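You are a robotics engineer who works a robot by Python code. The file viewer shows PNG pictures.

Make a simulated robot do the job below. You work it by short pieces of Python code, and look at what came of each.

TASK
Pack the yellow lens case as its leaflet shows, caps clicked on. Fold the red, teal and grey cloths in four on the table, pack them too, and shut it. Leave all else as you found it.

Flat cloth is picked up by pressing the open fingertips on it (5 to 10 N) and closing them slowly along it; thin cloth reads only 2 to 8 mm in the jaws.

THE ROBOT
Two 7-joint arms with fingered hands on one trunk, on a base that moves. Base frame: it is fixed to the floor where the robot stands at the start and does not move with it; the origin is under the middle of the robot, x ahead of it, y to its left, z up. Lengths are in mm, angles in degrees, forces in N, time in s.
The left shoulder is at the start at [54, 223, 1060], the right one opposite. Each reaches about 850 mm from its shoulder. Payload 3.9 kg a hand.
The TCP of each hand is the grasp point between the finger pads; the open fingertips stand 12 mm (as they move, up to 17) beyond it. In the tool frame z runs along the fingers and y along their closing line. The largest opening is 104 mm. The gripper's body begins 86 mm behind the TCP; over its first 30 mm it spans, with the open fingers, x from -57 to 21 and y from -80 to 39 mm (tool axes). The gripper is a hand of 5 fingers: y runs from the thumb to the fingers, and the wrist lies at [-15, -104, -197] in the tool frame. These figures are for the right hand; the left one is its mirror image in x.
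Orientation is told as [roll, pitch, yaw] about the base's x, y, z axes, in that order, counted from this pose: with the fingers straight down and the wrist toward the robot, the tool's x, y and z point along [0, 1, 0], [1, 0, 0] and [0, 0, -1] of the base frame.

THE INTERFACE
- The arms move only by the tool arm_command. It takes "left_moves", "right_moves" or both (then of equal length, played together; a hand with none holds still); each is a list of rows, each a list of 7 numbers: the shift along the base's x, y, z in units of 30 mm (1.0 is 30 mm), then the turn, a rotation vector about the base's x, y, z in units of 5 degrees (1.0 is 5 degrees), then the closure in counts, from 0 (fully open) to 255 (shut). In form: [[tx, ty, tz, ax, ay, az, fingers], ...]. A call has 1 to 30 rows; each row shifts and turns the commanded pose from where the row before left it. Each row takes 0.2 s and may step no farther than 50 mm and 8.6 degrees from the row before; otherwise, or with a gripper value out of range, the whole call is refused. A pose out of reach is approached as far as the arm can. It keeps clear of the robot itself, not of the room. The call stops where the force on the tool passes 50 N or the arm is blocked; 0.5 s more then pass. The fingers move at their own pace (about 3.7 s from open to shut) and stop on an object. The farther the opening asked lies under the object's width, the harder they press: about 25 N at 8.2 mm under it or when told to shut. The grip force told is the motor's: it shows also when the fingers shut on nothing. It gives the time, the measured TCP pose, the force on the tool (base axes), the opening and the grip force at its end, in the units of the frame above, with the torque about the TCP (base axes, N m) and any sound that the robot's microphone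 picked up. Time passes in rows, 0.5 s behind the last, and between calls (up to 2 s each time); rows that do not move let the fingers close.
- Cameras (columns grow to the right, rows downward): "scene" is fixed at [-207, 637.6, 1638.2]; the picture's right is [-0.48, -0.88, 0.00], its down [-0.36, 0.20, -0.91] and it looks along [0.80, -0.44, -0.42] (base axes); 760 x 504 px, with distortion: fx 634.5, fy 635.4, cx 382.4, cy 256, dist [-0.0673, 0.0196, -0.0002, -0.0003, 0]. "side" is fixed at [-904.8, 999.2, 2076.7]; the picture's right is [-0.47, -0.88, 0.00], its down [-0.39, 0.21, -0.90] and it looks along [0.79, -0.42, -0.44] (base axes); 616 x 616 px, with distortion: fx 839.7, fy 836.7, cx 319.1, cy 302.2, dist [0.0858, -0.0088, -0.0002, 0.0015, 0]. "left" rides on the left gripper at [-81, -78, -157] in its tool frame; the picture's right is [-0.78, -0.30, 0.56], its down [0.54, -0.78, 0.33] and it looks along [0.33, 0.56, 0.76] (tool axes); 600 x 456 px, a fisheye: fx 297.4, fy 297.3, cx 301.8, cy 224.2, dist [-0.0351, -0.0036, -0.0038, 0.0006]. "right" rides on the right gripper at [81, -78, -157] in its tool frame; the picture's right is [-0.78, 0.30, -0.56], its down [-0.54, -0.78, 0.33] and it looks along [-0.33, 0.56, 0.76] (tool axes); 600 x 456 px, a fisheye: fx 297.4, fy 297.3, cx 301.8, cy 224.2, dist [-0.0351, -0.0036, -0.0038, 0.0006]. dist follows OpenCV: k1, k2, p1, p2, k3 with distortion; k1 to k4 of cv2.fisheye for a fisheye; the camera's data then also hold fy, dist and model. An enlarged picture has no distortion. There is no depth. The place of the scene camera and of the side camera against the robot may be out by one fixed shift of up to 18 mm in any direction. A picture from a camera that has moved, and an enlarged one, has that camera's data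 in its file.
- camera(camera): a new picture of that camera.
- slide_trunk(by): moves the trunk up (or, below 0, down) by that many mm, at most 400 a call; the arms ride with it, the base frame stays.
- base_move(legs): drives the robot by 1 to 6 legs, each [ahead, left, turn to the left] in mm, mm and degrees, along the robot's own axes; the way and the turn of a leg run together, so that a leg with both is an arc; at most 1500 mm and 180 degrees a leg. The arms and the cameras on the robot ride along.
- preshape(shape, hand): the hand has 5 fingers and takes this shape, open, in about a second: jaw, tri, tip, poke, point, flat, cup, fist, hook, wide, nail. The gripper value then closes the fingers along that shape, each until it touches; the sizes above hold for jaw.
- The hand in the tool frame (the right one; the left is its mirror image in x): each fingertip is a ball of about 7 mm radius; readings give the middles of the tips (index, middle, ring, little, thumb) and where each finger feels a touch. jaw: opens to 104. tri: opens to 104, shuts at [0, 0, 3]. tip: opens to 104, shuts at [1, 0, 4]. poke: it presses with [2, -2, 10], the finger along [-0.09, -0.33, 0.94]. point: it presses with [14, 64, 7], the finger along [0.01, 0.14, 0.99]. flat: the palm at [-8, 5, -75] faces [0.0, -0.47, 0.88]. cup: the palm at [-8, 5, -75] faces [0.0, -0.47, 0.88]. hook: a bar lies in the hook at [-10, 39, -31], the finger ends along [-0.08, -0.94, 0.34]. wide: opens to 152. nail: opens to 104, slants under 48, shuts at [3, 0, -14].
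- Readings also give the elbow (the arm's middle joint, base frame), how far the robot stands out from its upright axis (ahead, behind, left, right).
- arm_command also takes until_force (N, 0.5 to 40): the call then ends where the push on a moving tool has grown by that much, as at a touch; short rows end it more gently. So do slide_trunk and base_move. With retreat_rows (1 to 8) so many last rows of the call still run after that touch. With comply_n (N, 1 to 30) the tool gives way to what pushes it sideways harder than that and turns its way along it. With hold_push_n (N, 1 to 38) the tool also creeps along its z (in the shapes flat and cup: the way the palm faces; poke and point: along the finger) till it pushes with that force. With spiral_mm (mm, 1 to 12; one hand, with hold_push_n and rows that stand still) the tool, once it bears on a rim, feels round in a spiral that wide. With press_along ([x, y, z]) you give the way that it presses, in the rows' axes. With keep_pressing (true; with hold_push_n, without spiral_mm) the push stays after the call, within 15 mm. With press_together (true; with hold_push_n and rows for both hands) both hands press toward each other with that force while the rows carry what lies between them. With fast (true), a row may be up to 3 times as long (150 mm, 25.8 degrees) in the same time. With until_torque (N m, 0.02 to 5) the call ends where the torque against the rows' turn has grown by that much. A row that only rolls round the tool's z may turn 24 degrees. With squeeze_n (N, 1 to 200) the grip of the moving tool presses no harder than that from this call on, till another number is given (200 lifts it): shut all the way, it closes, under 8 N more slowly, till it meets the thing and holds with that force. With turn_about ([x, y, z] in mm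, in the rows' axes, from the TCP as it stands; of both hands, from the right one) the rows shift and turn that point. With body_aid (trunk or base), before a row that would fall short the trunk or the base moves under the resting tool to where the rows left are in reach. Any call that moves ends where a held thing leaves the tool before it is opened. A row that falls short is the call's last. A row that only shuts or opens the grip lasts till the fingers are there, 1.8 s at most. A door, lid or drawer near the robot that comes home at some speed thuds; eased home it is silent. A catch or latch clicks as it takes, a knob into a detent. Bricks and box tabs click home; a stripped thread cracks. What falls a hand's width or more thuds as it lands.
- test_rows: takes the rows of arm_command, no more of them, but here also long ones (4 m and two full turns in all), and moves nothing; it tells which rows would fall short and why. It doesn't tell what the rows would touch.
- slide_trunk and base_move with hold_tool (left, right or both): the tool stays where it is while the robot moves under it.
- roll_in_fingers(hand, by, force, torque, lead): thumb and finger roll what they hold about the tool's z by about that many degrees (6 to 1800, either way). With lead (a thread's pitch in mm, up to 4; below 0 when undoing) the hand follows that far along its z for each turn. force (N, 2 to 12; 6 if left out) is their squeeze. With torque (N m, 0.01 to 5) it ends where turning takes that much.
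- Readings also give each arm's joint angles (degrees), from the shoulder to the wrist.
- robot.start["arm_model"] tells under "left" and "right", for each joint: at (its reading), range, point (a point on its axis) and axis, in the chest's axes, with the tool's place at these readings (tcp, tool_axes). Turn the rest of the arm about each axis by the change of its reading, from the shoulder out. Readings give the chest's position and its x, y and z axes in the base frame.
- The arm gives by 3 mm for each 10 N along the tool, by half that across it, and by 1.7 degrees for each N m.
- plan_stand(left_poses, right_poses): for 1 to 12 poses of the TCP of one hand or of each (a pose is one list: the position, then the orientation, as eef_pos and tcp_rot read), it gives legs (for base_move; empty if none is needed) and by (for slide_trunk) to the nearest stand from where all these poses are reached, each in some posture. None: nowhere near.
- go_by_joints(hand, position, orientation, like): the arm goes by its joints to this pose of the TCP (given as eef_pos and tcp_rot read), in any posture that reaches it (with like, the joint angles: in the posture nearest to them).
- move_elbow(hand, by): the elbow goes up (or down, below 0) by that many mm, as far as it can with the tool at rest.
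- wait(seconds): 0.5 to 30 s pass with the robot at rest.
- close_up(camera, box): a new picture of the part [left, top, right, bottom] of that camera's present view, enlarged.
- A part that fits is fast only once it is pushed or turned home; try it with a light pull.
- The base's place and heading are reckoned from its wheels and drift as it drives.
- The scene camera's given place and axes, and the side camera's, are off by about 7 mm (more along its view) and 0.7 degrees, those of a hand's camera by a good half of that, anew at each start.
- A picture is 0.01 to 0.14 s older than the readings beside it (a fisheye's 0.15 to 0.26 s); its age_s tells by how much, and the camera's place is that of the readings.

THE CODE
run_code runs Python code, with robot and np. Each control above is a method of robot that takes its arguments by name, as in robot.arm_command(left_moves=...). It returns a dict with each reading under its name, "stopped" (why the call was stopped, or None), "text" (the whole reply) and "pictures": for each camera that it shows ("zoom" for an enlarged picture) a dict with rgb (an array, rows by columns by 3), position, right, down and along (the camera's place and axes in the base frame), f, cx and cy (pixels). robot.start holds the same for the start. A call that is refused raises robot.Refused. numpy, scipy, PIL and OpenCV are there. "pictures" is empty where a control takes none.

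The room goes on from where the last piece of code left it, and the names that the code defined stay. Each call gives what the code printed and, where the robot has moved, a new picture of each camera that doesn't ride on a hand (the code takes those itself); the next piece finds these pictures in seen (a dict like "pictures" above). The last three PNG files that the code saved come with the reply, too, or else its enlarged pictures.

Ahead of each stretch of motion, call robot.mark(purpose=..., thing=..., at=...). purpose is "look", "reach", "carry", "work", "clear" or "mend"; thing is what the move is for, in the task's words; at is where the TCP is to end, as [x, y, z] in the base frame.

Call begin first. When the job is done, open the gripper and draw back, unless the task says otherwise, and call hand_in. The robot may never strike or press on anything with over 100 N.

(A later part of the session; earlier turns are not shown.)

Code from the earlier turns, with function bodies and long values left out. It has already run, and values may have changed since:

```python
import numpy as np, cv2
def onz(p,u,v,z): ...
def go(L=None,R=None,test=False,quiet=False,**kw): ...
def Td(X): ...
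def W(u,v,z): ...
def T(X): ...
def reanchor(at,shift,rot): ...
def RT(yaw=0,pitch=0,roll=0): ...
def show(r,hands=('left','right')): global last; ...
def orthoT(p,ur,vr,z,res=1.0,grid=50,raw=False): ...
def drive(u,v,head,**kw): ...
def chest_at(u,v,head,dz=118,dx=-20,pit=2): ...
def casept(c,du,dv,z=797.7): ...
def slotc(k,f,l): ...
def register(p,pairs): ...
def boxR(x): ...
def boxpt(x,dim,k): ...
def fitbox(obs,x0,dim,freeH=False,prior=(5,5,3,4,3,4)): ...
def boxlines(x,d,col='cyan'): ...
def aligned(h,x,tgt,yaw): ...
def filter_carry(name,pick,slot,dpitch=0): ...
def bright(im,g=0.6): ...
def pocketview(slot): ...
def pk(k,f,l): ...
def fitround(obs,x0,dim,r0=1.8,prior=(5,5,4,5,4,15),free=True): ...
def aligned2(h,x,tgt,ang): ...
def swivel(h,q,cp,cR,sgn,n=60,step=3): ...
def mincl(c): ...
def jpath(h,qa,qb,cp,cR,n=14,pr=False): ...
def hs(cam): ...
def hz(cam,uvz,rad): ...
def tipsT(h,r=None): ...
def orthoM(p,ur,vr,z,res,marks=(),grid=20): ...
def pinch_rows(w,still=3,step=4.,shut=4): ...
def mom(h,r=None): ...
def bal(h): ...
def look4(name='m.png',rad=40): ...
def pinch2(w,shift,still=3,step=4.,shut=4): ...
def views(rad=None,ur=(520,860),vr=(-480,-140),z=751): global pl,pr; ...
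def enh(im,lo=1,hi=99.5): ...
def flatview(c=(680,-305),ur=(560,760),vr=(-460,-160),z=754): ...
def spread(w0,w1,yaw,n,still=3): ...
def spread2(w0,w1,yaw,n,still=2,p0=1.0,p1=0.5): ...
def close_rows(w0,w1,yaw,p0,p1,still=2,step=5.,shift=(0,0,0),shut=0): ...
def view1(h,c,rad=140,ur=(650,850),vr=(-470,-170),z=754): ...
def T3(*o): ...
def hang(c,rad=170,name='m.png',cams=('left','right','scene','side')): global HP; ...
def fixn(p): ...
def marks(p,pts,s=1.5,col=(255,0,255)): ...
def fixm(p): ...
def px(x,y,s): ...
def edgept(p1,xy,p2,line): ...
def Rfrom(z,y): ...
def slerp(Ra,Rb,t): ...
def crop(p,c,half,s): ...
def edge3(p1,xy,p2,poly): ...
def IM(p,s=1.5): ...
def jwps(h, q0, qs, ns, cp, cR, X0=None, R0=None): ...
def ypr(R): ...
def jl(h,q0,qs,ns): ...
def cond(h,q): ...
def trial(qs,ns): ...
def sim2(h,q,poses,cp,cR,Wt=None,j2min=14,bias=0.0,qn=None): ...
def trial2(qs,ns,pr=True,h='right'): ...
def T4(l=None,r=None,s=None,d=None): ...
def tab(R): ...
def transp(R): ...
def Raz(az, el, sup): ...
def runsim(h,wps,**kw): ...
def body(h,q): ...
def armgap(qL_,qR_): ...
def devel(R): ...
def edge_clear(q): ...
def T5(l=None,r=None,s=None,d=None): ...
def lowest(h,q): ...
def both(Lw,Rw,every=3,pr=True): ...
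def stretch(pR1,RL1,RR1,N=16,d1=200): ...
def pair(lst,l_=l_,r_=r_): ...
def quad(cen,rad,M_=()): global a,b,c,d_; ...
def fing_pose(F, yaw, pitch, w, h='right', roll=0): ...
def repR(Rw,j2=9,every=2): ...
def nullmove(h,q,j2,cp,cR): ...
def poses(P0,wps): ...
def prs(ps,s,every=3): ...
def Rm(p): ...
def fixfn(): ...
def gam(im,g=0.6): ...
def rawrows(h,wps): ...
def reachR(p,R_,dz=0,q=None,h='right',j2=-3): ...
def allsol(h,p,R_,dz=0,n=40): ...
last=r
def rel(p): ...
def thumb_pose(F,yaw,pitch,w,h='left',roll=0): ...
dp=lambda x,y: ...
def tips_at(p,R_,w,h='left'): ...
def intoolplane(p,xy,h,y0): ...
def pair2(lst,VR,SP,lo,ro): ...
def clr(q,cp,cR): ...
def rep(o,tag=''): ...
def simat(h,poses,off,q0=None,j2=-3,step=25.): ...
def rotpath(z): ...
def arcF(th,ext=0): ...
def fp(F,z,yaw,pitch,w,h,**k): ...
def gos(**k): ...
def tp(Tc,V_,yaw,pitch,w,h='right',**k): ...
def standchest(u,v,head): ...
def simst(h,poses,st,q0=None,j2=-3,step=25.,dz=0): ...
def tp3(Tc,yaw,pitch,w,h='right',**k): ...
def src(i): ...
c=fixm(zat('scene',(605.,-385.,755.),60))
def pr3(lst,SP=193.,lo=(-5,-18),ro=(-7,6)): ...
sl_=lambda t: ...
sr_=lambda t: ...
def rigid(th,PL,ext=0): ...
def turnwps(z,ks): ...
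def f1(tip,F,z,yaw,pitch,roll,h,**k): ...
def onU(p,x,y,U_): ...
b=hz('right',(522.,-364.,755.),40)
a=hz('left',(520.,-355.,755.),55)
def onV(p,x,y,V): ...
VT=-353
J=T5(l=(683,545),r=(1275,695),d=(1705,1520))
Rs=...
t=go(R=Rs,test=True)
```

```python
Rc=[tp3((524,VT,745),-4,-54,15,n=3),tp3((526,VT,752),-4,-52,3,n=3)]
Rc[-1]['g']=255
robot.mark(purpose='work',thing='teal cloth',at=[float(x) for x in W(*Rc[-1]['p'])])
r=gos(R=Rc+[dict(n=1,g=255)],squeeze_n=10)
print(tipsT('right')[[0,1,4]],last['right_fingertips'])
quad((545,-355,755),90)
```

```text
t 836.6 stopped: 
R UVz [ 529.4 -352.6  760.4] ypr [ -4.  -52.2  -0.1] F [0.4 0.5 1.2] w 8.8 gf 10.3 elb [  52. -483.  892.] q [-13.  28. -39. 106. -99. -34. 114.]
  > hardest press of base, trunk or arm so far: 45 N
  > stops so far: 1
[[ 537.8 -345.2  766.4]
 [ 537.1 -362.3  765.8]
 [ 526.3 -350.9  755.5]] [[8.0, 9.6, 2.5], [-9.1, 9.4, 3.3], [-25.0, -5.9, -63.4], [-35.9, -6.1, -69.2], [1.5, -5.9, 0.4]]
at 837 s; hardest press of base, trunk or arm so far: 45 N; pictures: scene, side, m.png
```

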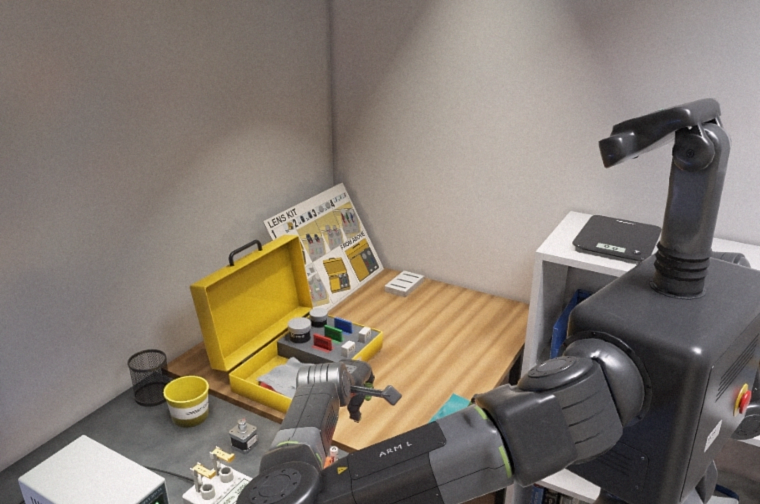

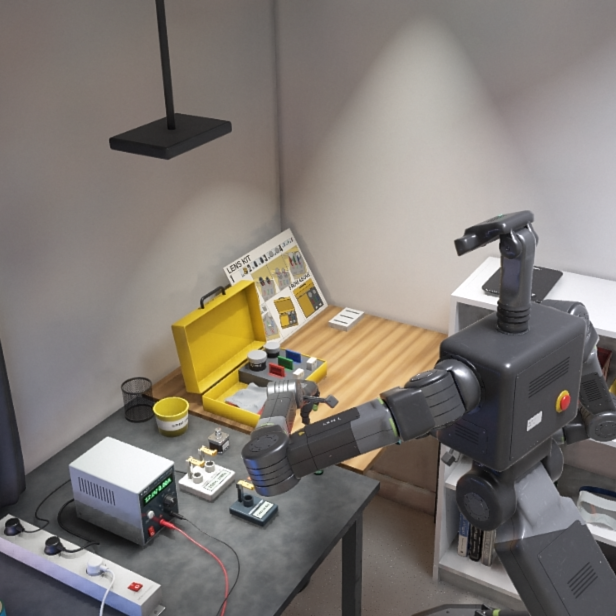

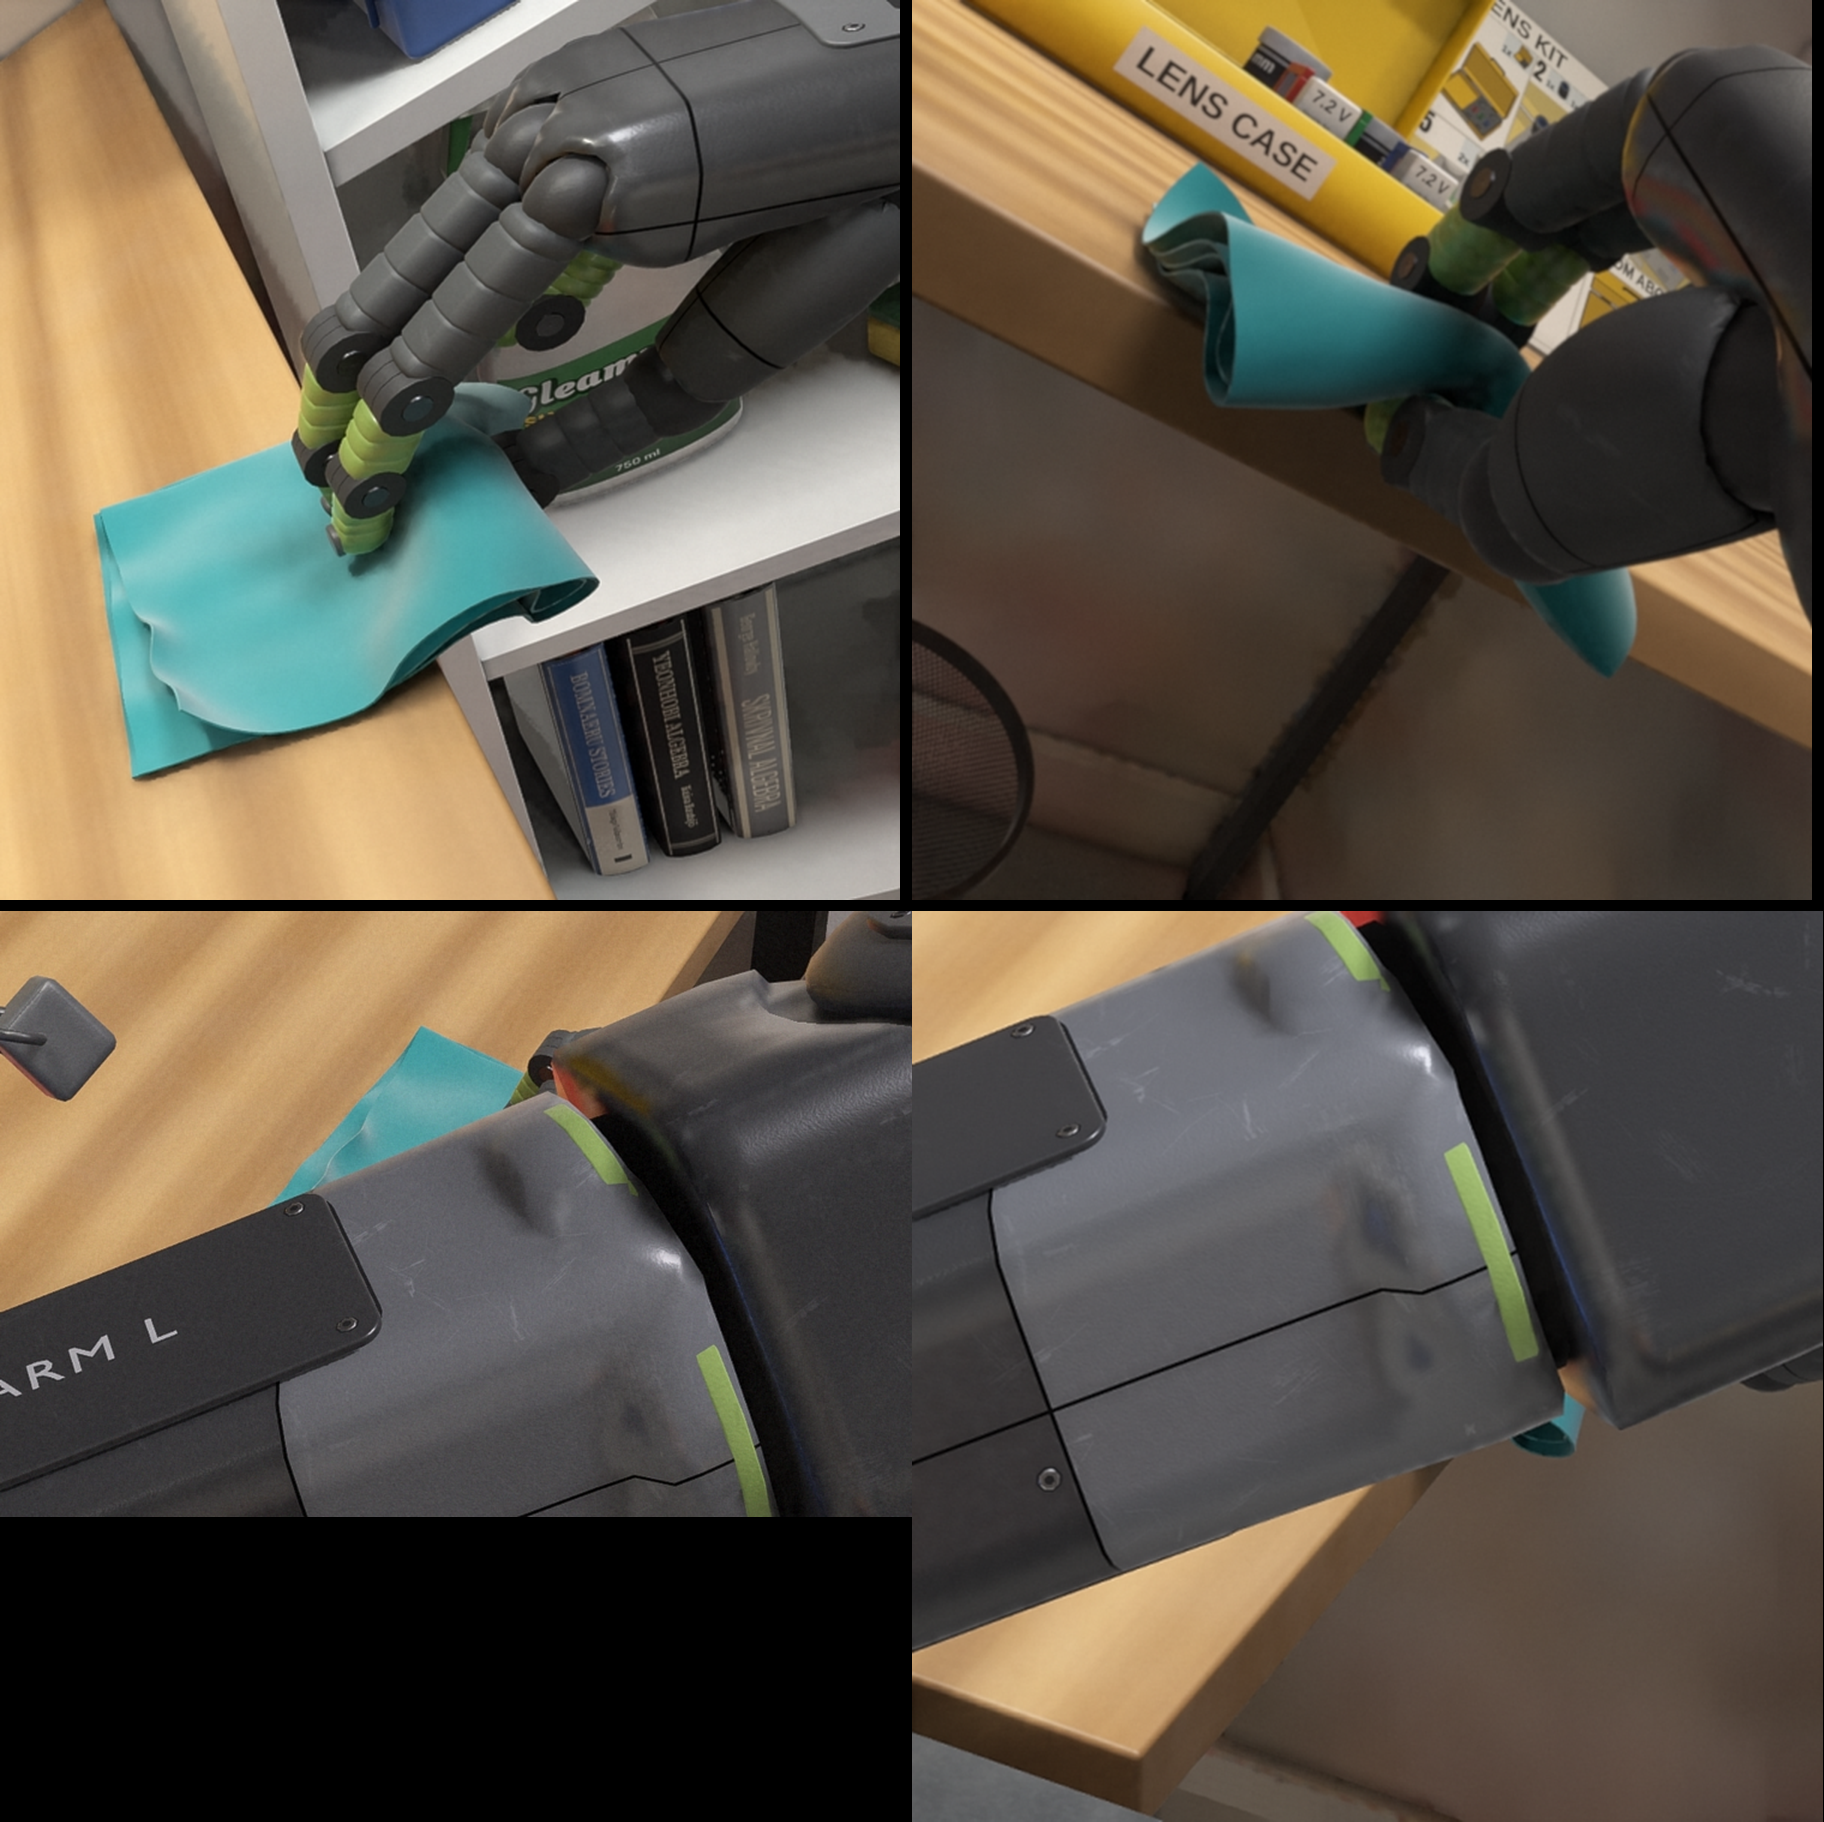

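```python
Rw=[dict(p=(545,-353,820),R=RT(-5,-48,0),n=4),dict(p=(650,-345,895),R=RT(-4,-44,0),n=4),dict(p=(880,-285,925),R=RT(2,-42,0),n=7)]
s=repR(Rw,j2=-3,every=2); q1=s[-1][0]
t=go(R=Rw,test=True)
Pp=[((880,-285,925),RT(2,-42,0)),((1003,-261,905),RT(3,-38,0)),((925,-261,815),RT(3,-27,0)),((880,-280,900),RT(2,-27,0)),((1060,-336,1090),RT(0,-25,0)),((1127,-336,1022),RT(0,-25,0)),((1050,-336,1035),RT(0,-30,0)),((880,-336,965),RT(0,-45,0)),((815,-336,825),RT(0,-55,0))]
for st in [(228,-150,20),(228,-150,26),(235,-170,26),(245,-190,22)]:
    print(st,'leg margin',round(np.hypot(511-st[0],-104-st[1])-262),round(np.hypot(582-st[0],-204-st[1])-262)); rep(simst('right',Pp,st,q0=q1,j2=-20))
print({k:last[k] for k in last if 'stands' in k or 'out' in k})
print(T(last['left_elbow']),T(last['left_eef_pos']))
```

```text
1 [ 537 -353  790] q [-15  26 -34 113 -84 -29  97] elb [  45 -472  889] shelf 103 err 0.00 gap 223
3 [ 545 -353  820] q [-12  27 -35 119 -66 -32  80] elb [  55 -480  888] shelf 95 err 0.00 gap 209
5 [ 598 -349  858] q [  1  27 -40 120 -45 -40  65] elb [ 123 -499  883] shelf 76 err 0.00 gap 176
7 [ 650 -345  895] q [ 15  26 -42 117 -30 -47  56] elb [ 193 -508  890] shelf 67 err 0.00 gap 157
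9 [ 716 -328  904] q [ 26  20 -44 106 -24 -45  53] elb [ 256 -492  899] shelf 83 err 0.00 gap 119
11 [ 781 -311  912] q [ 35  13 -46  92 -20 -41  52] elb [ 314 -471  920] shelf 104 err 0.00 gap 75
13 [ 847 -294  921] q [ 45   6 -47  74 -17 -35  51] elb [ 368 -444  952] shelf 131 err 0.00 gap 53
14 [ 880 -285  925] q [ 50   2 -47  64 -15 -30  51] elb [ 394 -426  973] shelf 149 err 0.00 gap 55
15 rows: every row is in reach
right fingertips at the last pose, as now bent (base frame): [[906.0, 224.0, 929.0], [915.0, 210.0, 929.0], [876.0, 165.0, 969.0], [880.0, 154.0, 973.0], [899.0, 211.0, 920.0]]
(228, -150, 20) leg margin 25 96
start [879. 129. 925.]
    [ 16  41 -22 110 -20 -54  63] elb [ 470 -525  941] err 0.00 shelf 50
    [ 38  33 -29  78 -12 -41  56] elb [ 550 -454  964] err 0.00 shelf 62
    [ 27  35 -30  86  -8 -48  57] elb [ 509 -477  938] err 0.00 shelf 98
    [ 24  43 -26 107   0 -63  55] elb [ 502 -522  961] err 0.00 shelf 53
    [ 69  37 -28  62  23 -61  24] elb [ 626 -447 1093] err 0.00 shelf 55
    [ 80  25 -30  22  25 -36  12] elb [ 648 -376 1135] err 0.00 shelf 174
    [ 57  39 -27  70  17 -53  32] elb [ 602 -467 1048] err 0.00 shelf 127
    [ 11  46 -13 115 -16 -53  62] elb [ 456 -556  957] err 0.00 shelf 19
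    [-10  24  -6 103 -75 -30  98] elb [ 329 -495  884] err 0.00 shelf 22
(228, -150, 26) leg margin 25 96
start [846. 195. 925.]
    [  7  47 -14 115 -20 -56  68] elb [ 481 -539  955] err 0.00 shelf 36
    [ 31  40 -23  84 -11 -43  59] elb [ 559 -468  965] err 0.00 shelf 48
    [ 20  41 -24  92  -8 -50  61] elb [ 520 -490  944] err 0.00 shelf 85
    [ 15  50 -19 112   0 -64  60] elb [ 514 -536  976] err 0.00 shelf 39
    [ 63  46 -24  70  25 -64  26] elb [ 636 -459 1083] err 0.00 shelf 41
    [ 70  37 -27  40  24 -44  18] elb [ 656 -403 1097] err 0.00 shelf 166
    [ 50  48 -22  77  19 -55  35] elb [ 610 -481 1044] err 0.00 shelf 118
    [ -1  51  -2 119 -17 -54  67] elb [ 464 -569  973] err 0.00 shelf 7
    [-17  25   1 106 -77 -33 101] elb [ 335 -504  894] err 0.00 shelf 12
(235, -170, 26) leg margin 22 87
start [853. 175. 925.]
    [  9  44 -16 115 -22 -58  66] elb [ 491 -544  944] err 0.00 shelf 31
    [ 31  38 -24  85 -13 -46  59] elb [ 566 -475  958] err 0.00 shelf 43
    [ 20  38 -25  93 -10 -52  61] elb [ 526 -497  936] err 0.00 shelf 79
    [ 17  46 -20 113  -2 -67  59] elb [ 522 -539  962] err 0.00 shelf 36
    [ 62  44 -23  72  22 -66  27] elb [ 645 -468 1076] err 0.00 shelf 39
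    [ 68  36 -26  45  20 -47  21] elb [ 662 -419 1088] err 0.00 shelf 156
    [ 50  46 -21  79  16 -58  36] elb [ 618 -490 1037] err 0.00 shelf 114
    [  2  48  -5 120 -19 -57  65] elb [ 475 -575  961] err 0.00 shelf 0
    [-16  27  -5 107 -75 -38 100] elb [ 351 -528  896] err 0.00 shelf 3
(245, -190, 22) leg margin 18 75
start [886. 111. 925.]
    [ 15  37 -23 114 -24 -60  62] elb [ 493 -540  926] err 0.00 shelf 35
    [ 35  31 -28  83 -16 -46  57] elb [ 567 -475  951] err 0.00 shelf 46
    [ 25  31 -29  90 -13 -53  58] elb [ 526 -496  925] err 0.00 shelf 80
    [ 23  38 -25 110  -5 -69  55] elb [ 523 -533  942] err 0.00 shelf 42
    [ 65  36 -25  70  18 -67  27] elb [ 648 -470 1074] err 0.00 shelf 46
    [ 71  28 -27  42  16 -46  22] elb [ 662 -424 1092] err 0.00 shelf 149
    [ 53  38 -23  78  12 -59  35] elb [ 622 -490 1030] err 0.00 shelf 111
    [ 10  42 -14 119 -20 -59  61] elb [ 480 -572  940] err 0.00 shelf 3
    [-10  27 -13 106 -74 -41  97] elb [ 361 -542  889] err 0.00 shelf 4
{"right joints allow a turn about the tool's z of": [60.0, -280.0], 'stands out': [510.0, 370.0, 560.0, 440.0]}
[ 495.3  286.  1088. ] [ 670.2 -134.8  888. ]
at 837 s; hardest press of base, trunk or arm so far: 45 N; pictures: scene, side
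```

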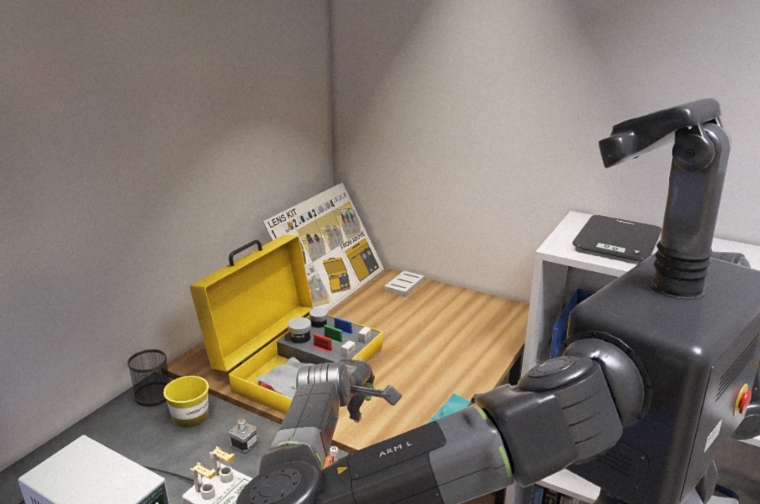

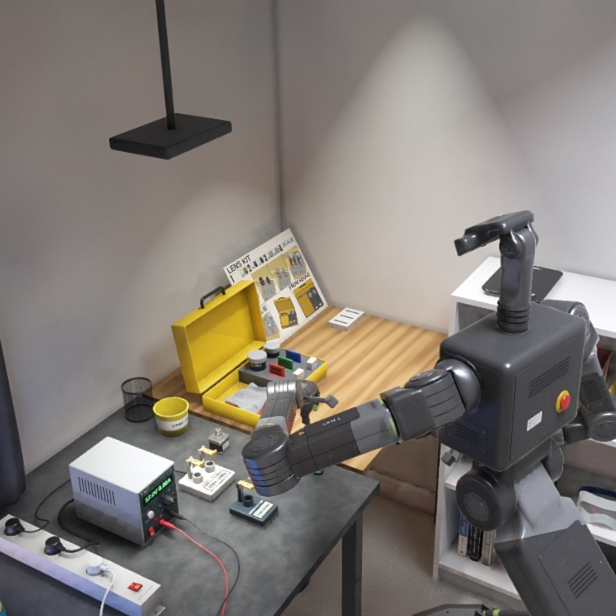

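```python
rep(simst('right',Pp,(223,-110,22),q0=q1,j2=-20))
Rw=[dict(p=(545,-353,820),R=RT(-5,-48,0),n=4),dict(p=(650,-348,898),R=RT(-4,-44,0),n=4),dict(p=(870,-295,930),R=RT(0,-42,0),n=7)]
robot.mark(purpose='carry',thing='teal cloth',at=[float(x) for x in W(925,-261,815)])
r=gos(R=Rw)
quad((900,-290,880),130)
```

```text
start [864. 191. 925.]
    [  9  49 -15 111 -17 -50  67] elb [ 458 -520  964] err 0.00 shelf 55
    [ 34  40 -26  80  -8 -38  57] elb [ 543 -446  974] err 0.00 shelf 68
    [ 23  42 -27  88  -5 -45  59] elb [ 503 -470  954] err 0.00 shelf 105
    [ 19  53 -22 108   4 -59  59] elb [ 493 -521  990] err 0.00 shelf 54
    [ 68  44 -29  62  29 -58  22] elb [ 619 -433 1098] err 0.00 shelf 57
    [ 79  32 -31  23  32 -36   6] elb [ 647 -358 1133] err 0.00 shelf 190
    [ 55  47 -27  71  23 -50  31] elb [ 593 -456 1057] err 0.00 shelf 134
    [  2  53  -4 115 -14 -48  67] elb [ 441 -547  983] err 0.00 shelf 28
    [-14  18   9 103 -80 -17  99] elb [ 303 -433  876] err 0.00 shelf 35
t 840.9 stopped: 
R UVz [ 870.5 -294.6  929.7] ypr [ -0.3 -42.    0.1] F [-0.   0.7  0.6] w 6.3 gf 10.1 elb [ 384. -430.  962.] q [ 48.   3. -45.  70. -16. -34.  49.]
  > hardest press of base, trunk or arm so far: 45 N
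  > stops so far: 1
at 842 s; hardest press of base, trunk or arm so far: 45 N; pictures: scene, side, m.png
```

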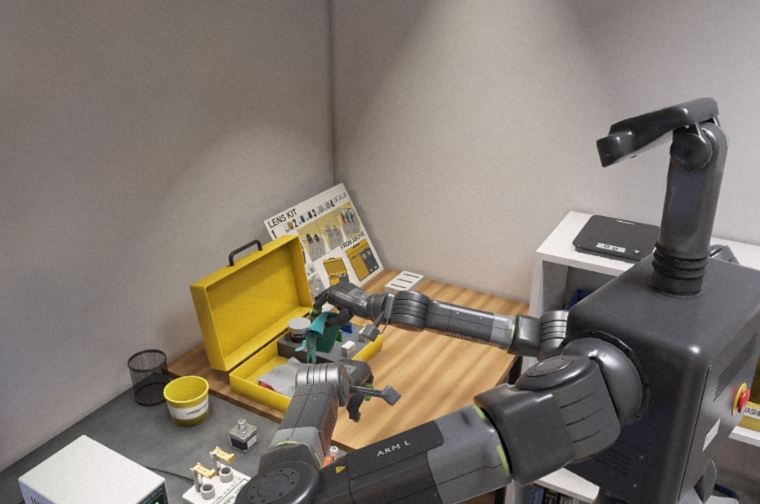

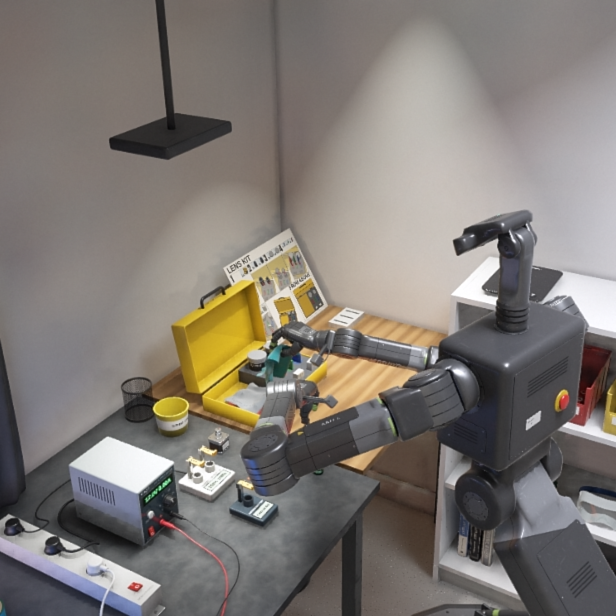

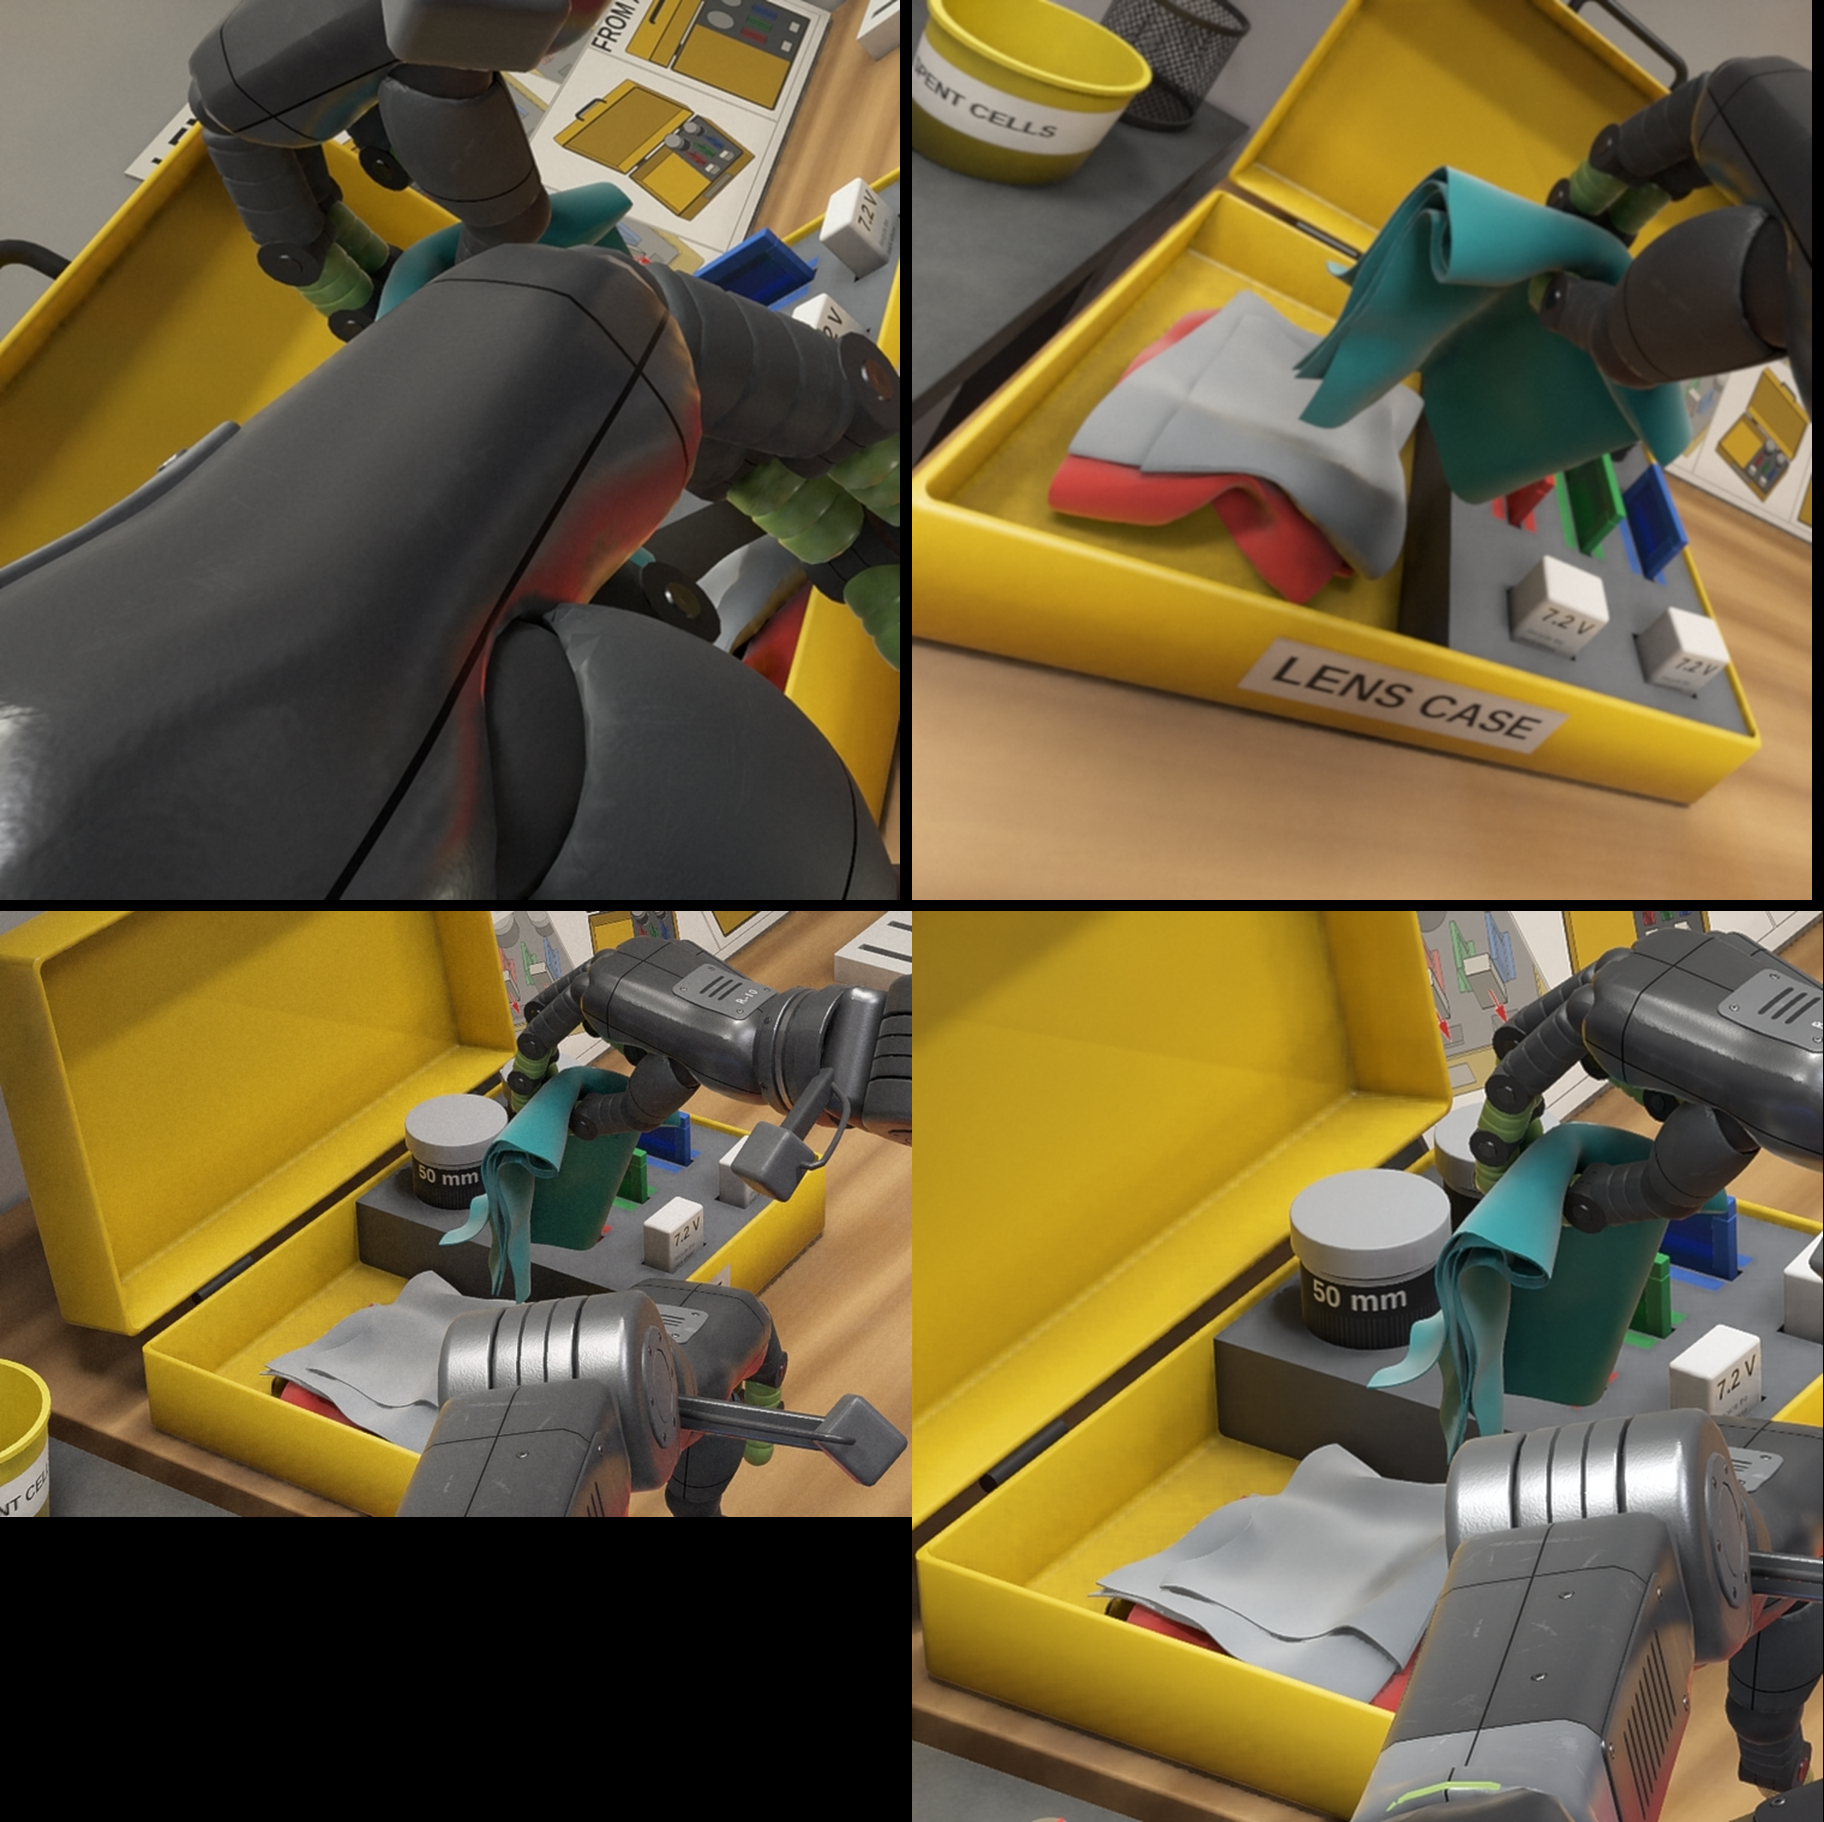

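```python
print('before: FR top',T(onz(b,*px(1757-912,738,1.5),800)).round(1),'BL top',T(onz(b,*px(1222-912,191,1.5),800)).round(1),'FL top',T(onz(b,*px(915-912,487,1.5),800)).round(1),'FR bottom',T(onz(b,*px(1688-912,803,1.5),750)).round(1))
print('teal low corner',T5(r=(1302,422),s=(523,1302)),'curl',T5(r=(1328,263),s=(441,1243),d=(1368,1386)),'mid low',T5(r=(1470,502),s=(585,1250),d=(1578,1405)))
r=drive(223,-110,22,hold_tool='right')
print(edge_clear(np.array(last['right_joint angles'])))
quad((930,-270,840),150)
```

```text
before: FR top [ 842.4 -508.6  800. ] BL top [1045.4 -175.6  800. ] FL top [ 842.5 -175.5  800. ] FR bottom [ 841.  -509.2  750. ]
teal low corner (array([ 862.1, -252.6,  842.8]), [2.5, 2.5]) curl (array([ 896.8, -232.7,  875.9]), [3.9, 3.0, 2.2]) mid low (array([ 887.9, -339.7,  813.5]), [2.2, 1.8, 1.2])
t 847.6 stopped: 
L UVz [605.9 181.6 887.9] ypr [-35.3 -17.7  -0.1] F [0.9 1.4 0. ] w 32.9 gf 0.1 elb [ 212.  412. 1088.] q [ 61.  58. -76. 109.  83. -29. -15.]
R UVz [ 869.8 -296.3  929.9] ypr [ -0.1 -42.1   0. ] F [-0.5  0.8  0.7] w 6.3 gf 10.3 elb [ 448. -524.  961.] q [  6.  48. -12. 114. -18. -53.  67.]
  > hardest press of base, trunk or arm so far: 45 N
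  > stops so far: 1
base [ 223.1 -113.5] 21.700000000000003
50
at 848 s; hardest press of base, trunk or arm so far: 45 N; pictures: scene, side, m.png
```

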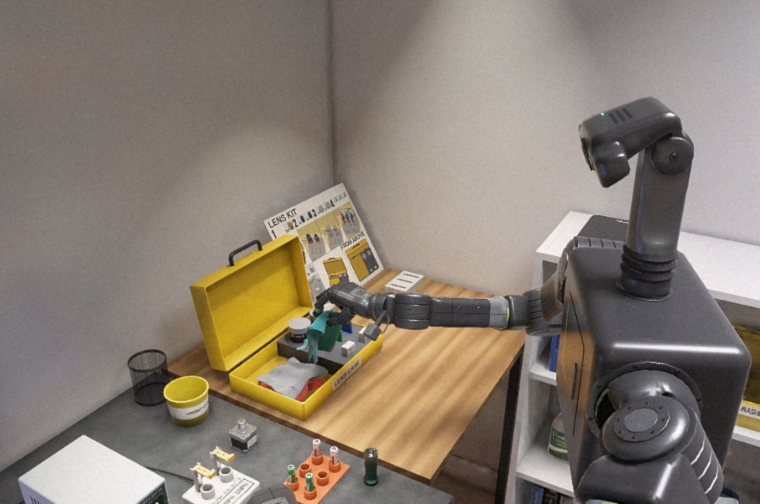

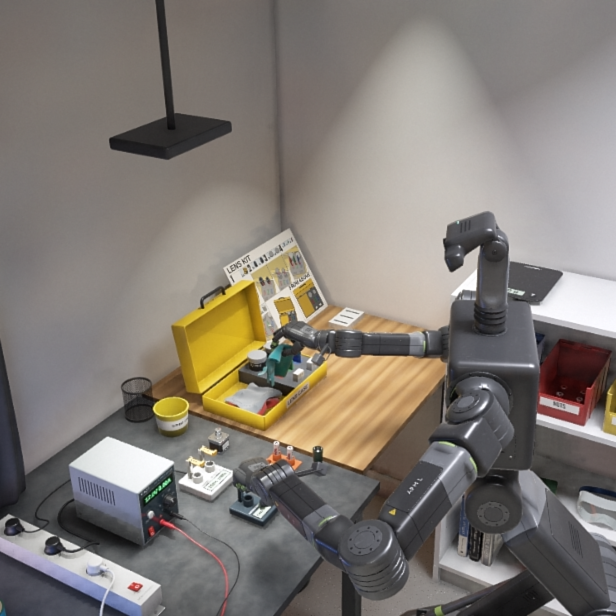

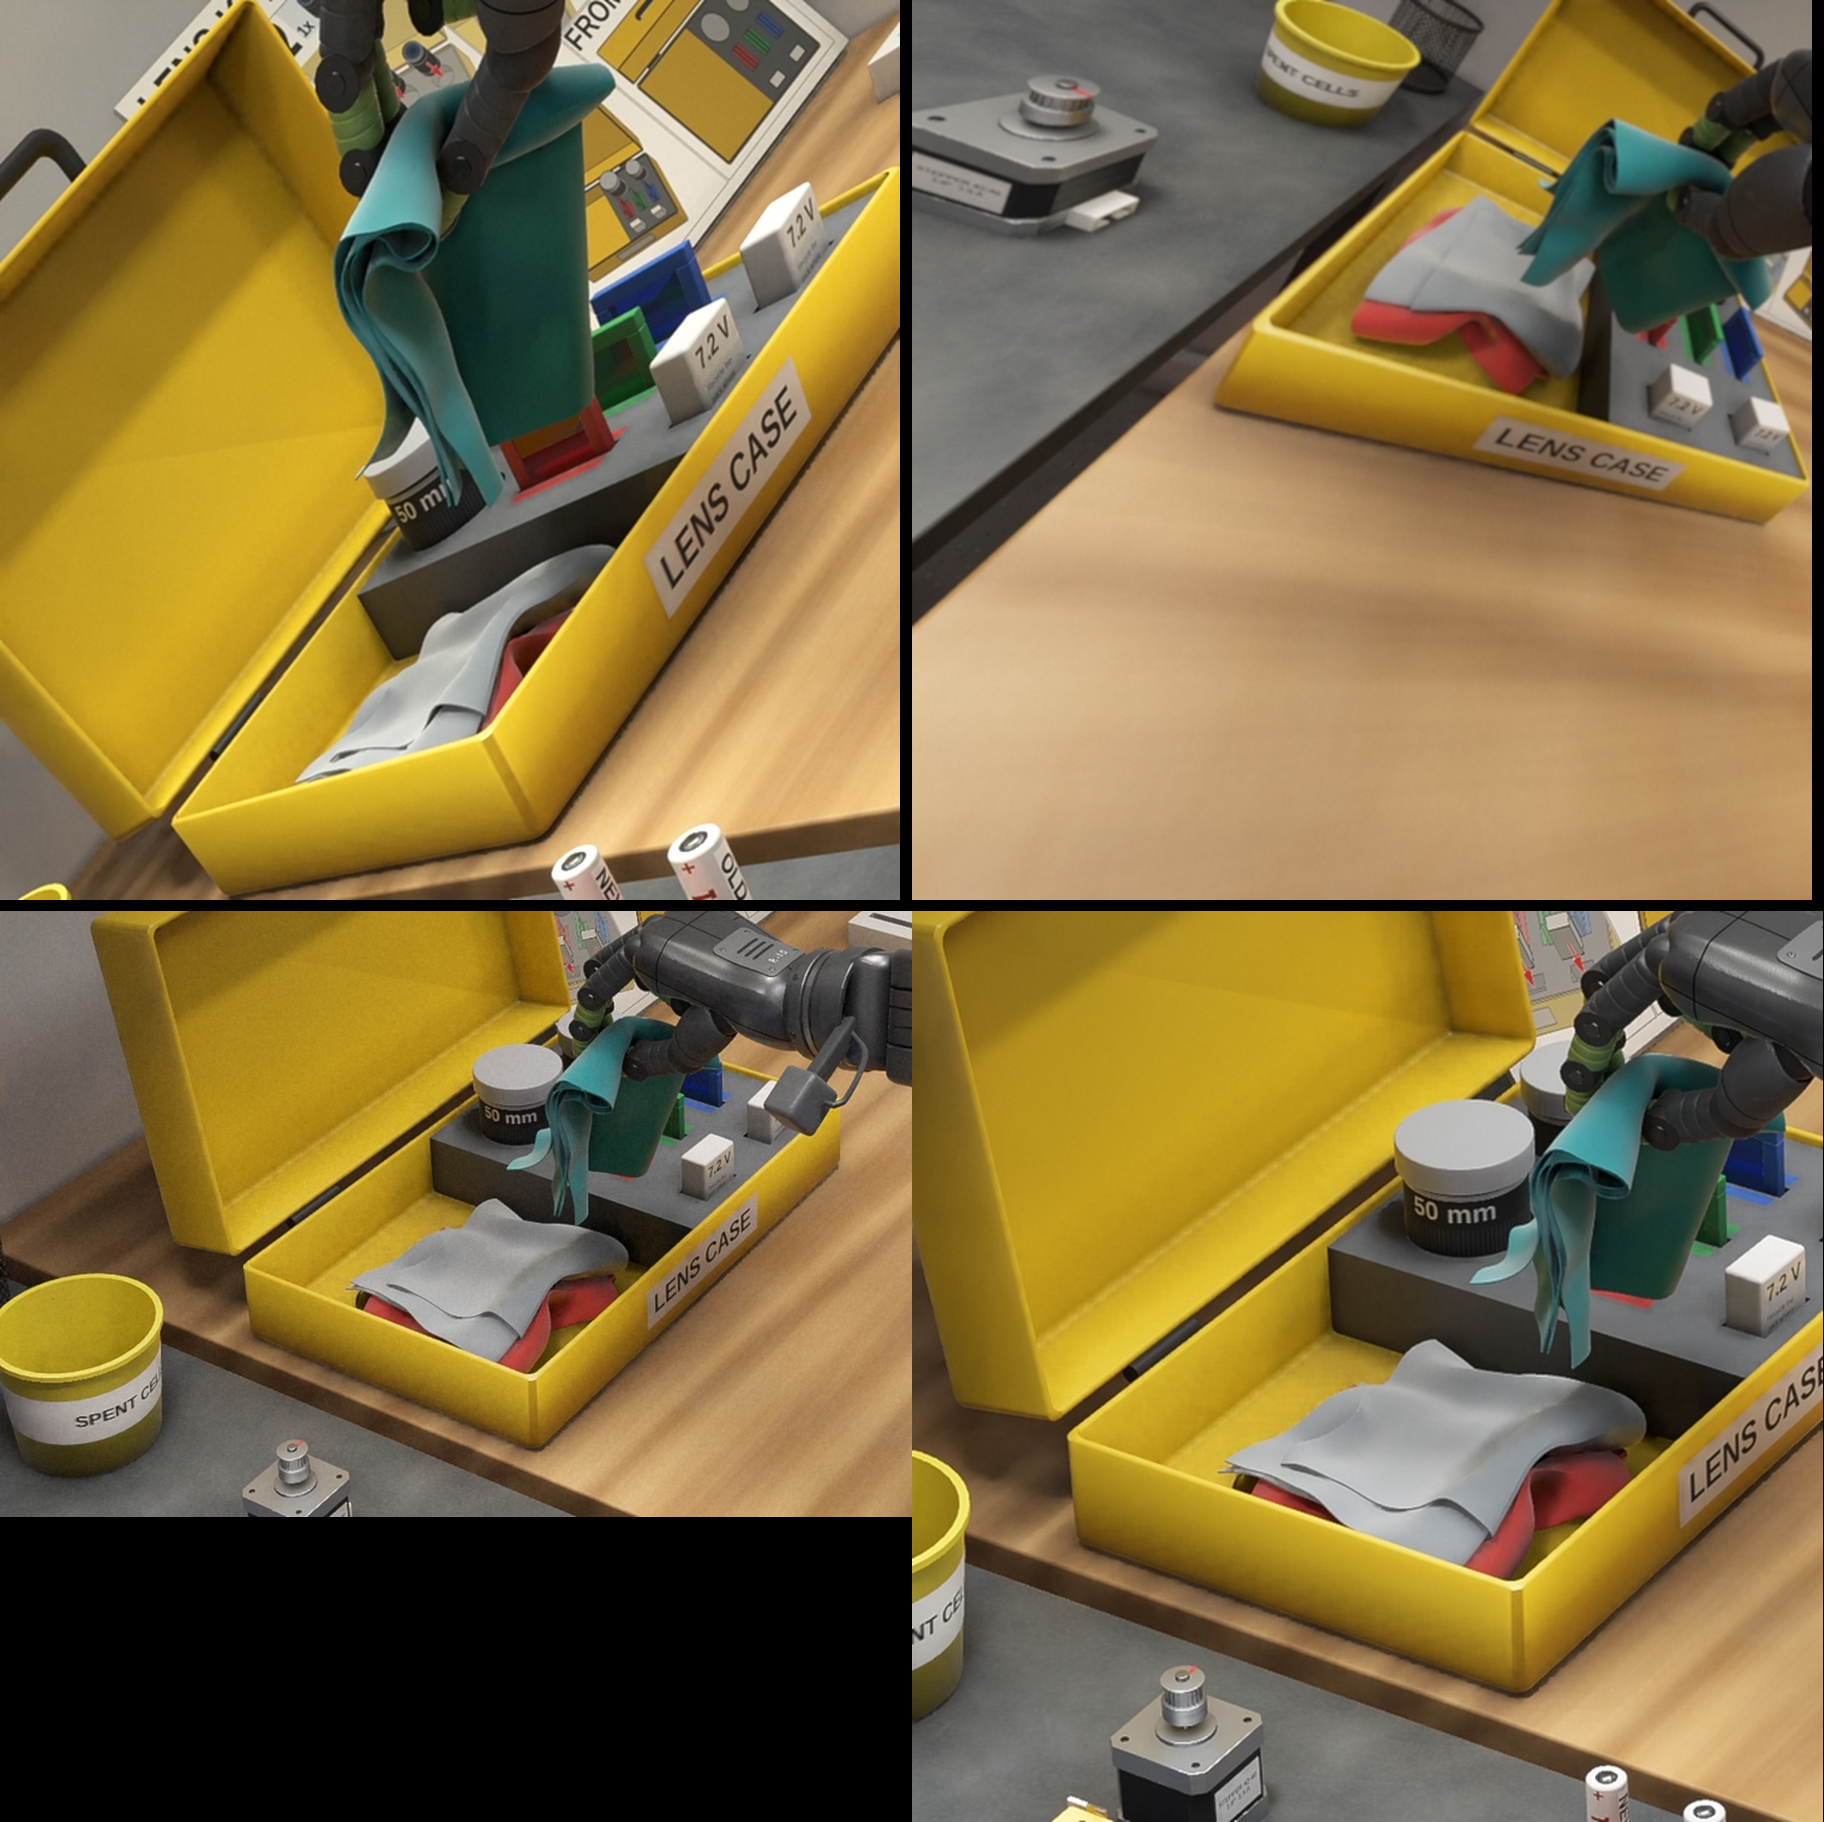

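```python
print('FL top',T5(l=(487,733),r=(1258,320)),T(onz(b,*px(1258-912,320,1.5),800)).round(1),T(onz(a,*px(487,733,1.5),800)).round(1),T(onz(c,*px(534,1379-912,1.2),800)).round(1))
print('BL top',T5(l=(173,820),r=(1461,130)),T(onz(b,*px(1461-912,130,1.5),800)).round(1),T(onz(c,*px(244,1266-912,1.2),800)).round(1))
print('FR top',T(onz(b,*px(1811-912,483,1.5),800)).round(1),T(onz(a,*px(897,168,1.5),800)).round(1))
print('foam left back',T(onz(a,*px(358,594,1.5),798)).round(1),'foam left front',T(onz(b,*px(1609-912,418,1.5),798)).round(1))
print('teal low corner',T5(l=(492,507),r=(1523,281),s=(582,1224),d=(1576,1367)),T5(l=(492,507),r=(1523,281)))
print('teal inner corner',T5(l=(454,505),r=(1519,252)))
print('curl',T5(l=(357,478),r=(1539,184)),T5(l=(357,478),r=(1539,184),s=(507,1168),d=(1471,1282)))
print('fold left',T5(l=(420,268),r=(1615,192)),'top',T5(l=(345,236),r=(1612,121)))
print('mid low',T5(l=(490,445),r=(1630,331)),'right low',T5(l=(590,402),r=(1715,300)))
print('fold right',T5(l=(612,80),r=(1760,308)))
print('grey far right',T5(l=(437,617),r=(1590,262)), T5(l=(437,617),s=(498,1200),d=(1437,1340)))
print('grey far left',T5(l=(297,780),r=(1480,197),s=(350,1283),d=(1226,1463)))
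print('grey near right',T5(l=(612,550),r=(1568,376),s=(628,1255),d=(1645,1425)))
print('grey ridge',T5(l=(500,605),r=(1520,290),s=(545,1262),d=(1515,1425)))
```

```text
FL top (array([ 839.1, -173.1,  802. ]), [1.2, 1.2]) [ 841.7 -172.   800. ] [ 840.6 -175.8  800. ] [ 831.  -172.4  800. ]
BL top (array([1038.4, -169.3,  803. ]), [0.5, 0.5]) [1044.5 -168.3  800. ] [1034.6 -166.8  800. ]
FR top [ 843.3 -509.5  800. ] [ 844.5 -507.6  800. ]
foam left back [1040.9 -336.5  798. ] foam left front [ 846.7 -339.4  798. ]
teal low corner (array([ 862.4, -253.9,  842.2]), [2.9, 3.5, 4.2, 2.5]) (array([ 868. , -255.9,  841.5]), [0.0, 0.0])
teal inner corner (array([ 874. , -246.2,  851.6]), [0.0, 0.0])
curl (array([ 898.5, -236.4,  878.5]), [1.1, 1.1]) (array([ 895.4, -234.9,  878.3]), [2.5, 1.7, 1.8, 1.9])
fold left (array([ 854.4, -260.8,  919.8]), [1.2, 1.2]) top (array([ 859.2, -241.8,  944.8]), [0.0, 0.0])
mid low (array([ 893.6, -323.4,  834.6]), [19.3, 19.3]) right low (array([ 998.1, -478.3,  784.3]), [6.3, 6.3])
fold right (array([ 827.8, -342.8,  917.2]), [0.5, 0.5])
grey far right (array([ 989.1, -325.7,  776.7]), [1.6, 1.6]) (array([ 964.8, -305.5,  789.1]), [3.7, 3.8, 0.2])
grey far left (array([ 998.8, -212.7,  776.6]), [3.6, 2.8, 2.6, 3.7])
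grey near right (array([ 874.6, -316.1,  779.6]), [4.9, 3.0, 2.7, 4.4])
grey ridge (array([ 897.7, -265.7,  798.4]), [2.3, 5.5, 4.2, 3.6])
at 848 s; hardest press of base, trunk or arm so far: 45 N; pictures: none, as the robot has not moved
```

```python
Rw=[dict(p=(930,-264,930),R=RT(1,-48,0),n=3),dict(p=(980,-258,912),R=RT(2,-52,0),n=3),dict(p=(988,-257,880),R=RT(2,-52,0),n=3)]
Rw2=[dict(p=(975,-257,858),R=RT(2,-48,0),n=3),dict(p=(950,-257,838),R=RT(2,-42,0),n=3),dict(p=(928,-257,818),R=RT(2,-35,0),n=3)]
_=repR(Rw+Rw2,j2=-20,every=3)
r=gos(R=Rw)
quad((985,-257,815),100)
```

```text
2 [ 930 -264  930] q [ 17  40 -17 100 -27 -44  68] elb [ 482 -472  939] shelf 103 err 0.00 gap 326
5 [ 980 -258  912] q [ 23  33 -16  84 -40 -31  74] elb [ 500 -433  929] shelf 142 err 0.00 gap 326
8 [ 988 -257  880] q [ 23  29 -14  78 -49 -26  80] elb [ 496 -412  918] shelf 163 err 0.00 gap 326
11 [ 975 -257  858] q [ 22  30 -16  79 -42 -29  77] elb [ 492 -422  919] shelf 153 err 0.00 gap 326
14 [ 950 -257  838] q [ 19  34 -20  84 -31 -35  71] elb [ 485 -442  924] shelf 133 err 0.00 gap 326
17 [ 928 -257  818] q [ 19  37 -23  88 -21 -40  66] elb [ 485 -457  931] shelf 118 err 0.00 gap 326
t 851.3 stopped: 
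R UVz [ 987.6 -255.1  880.3] ypr [  2.2 -52.1  -0.2] F [-0.1  0.9  0.6] w 6.3 gf 10.4 elb [ 495. -410.  917.] q [ 22.  29. -14.  78. -49. -26.  80.]
  > hardest press of base, trunk or arm so far: 45 N
  > stops so far: 1
at 851 s; hardest press of base, trunk or arm so far: 45 N; pictures: scene, side, m.png
```

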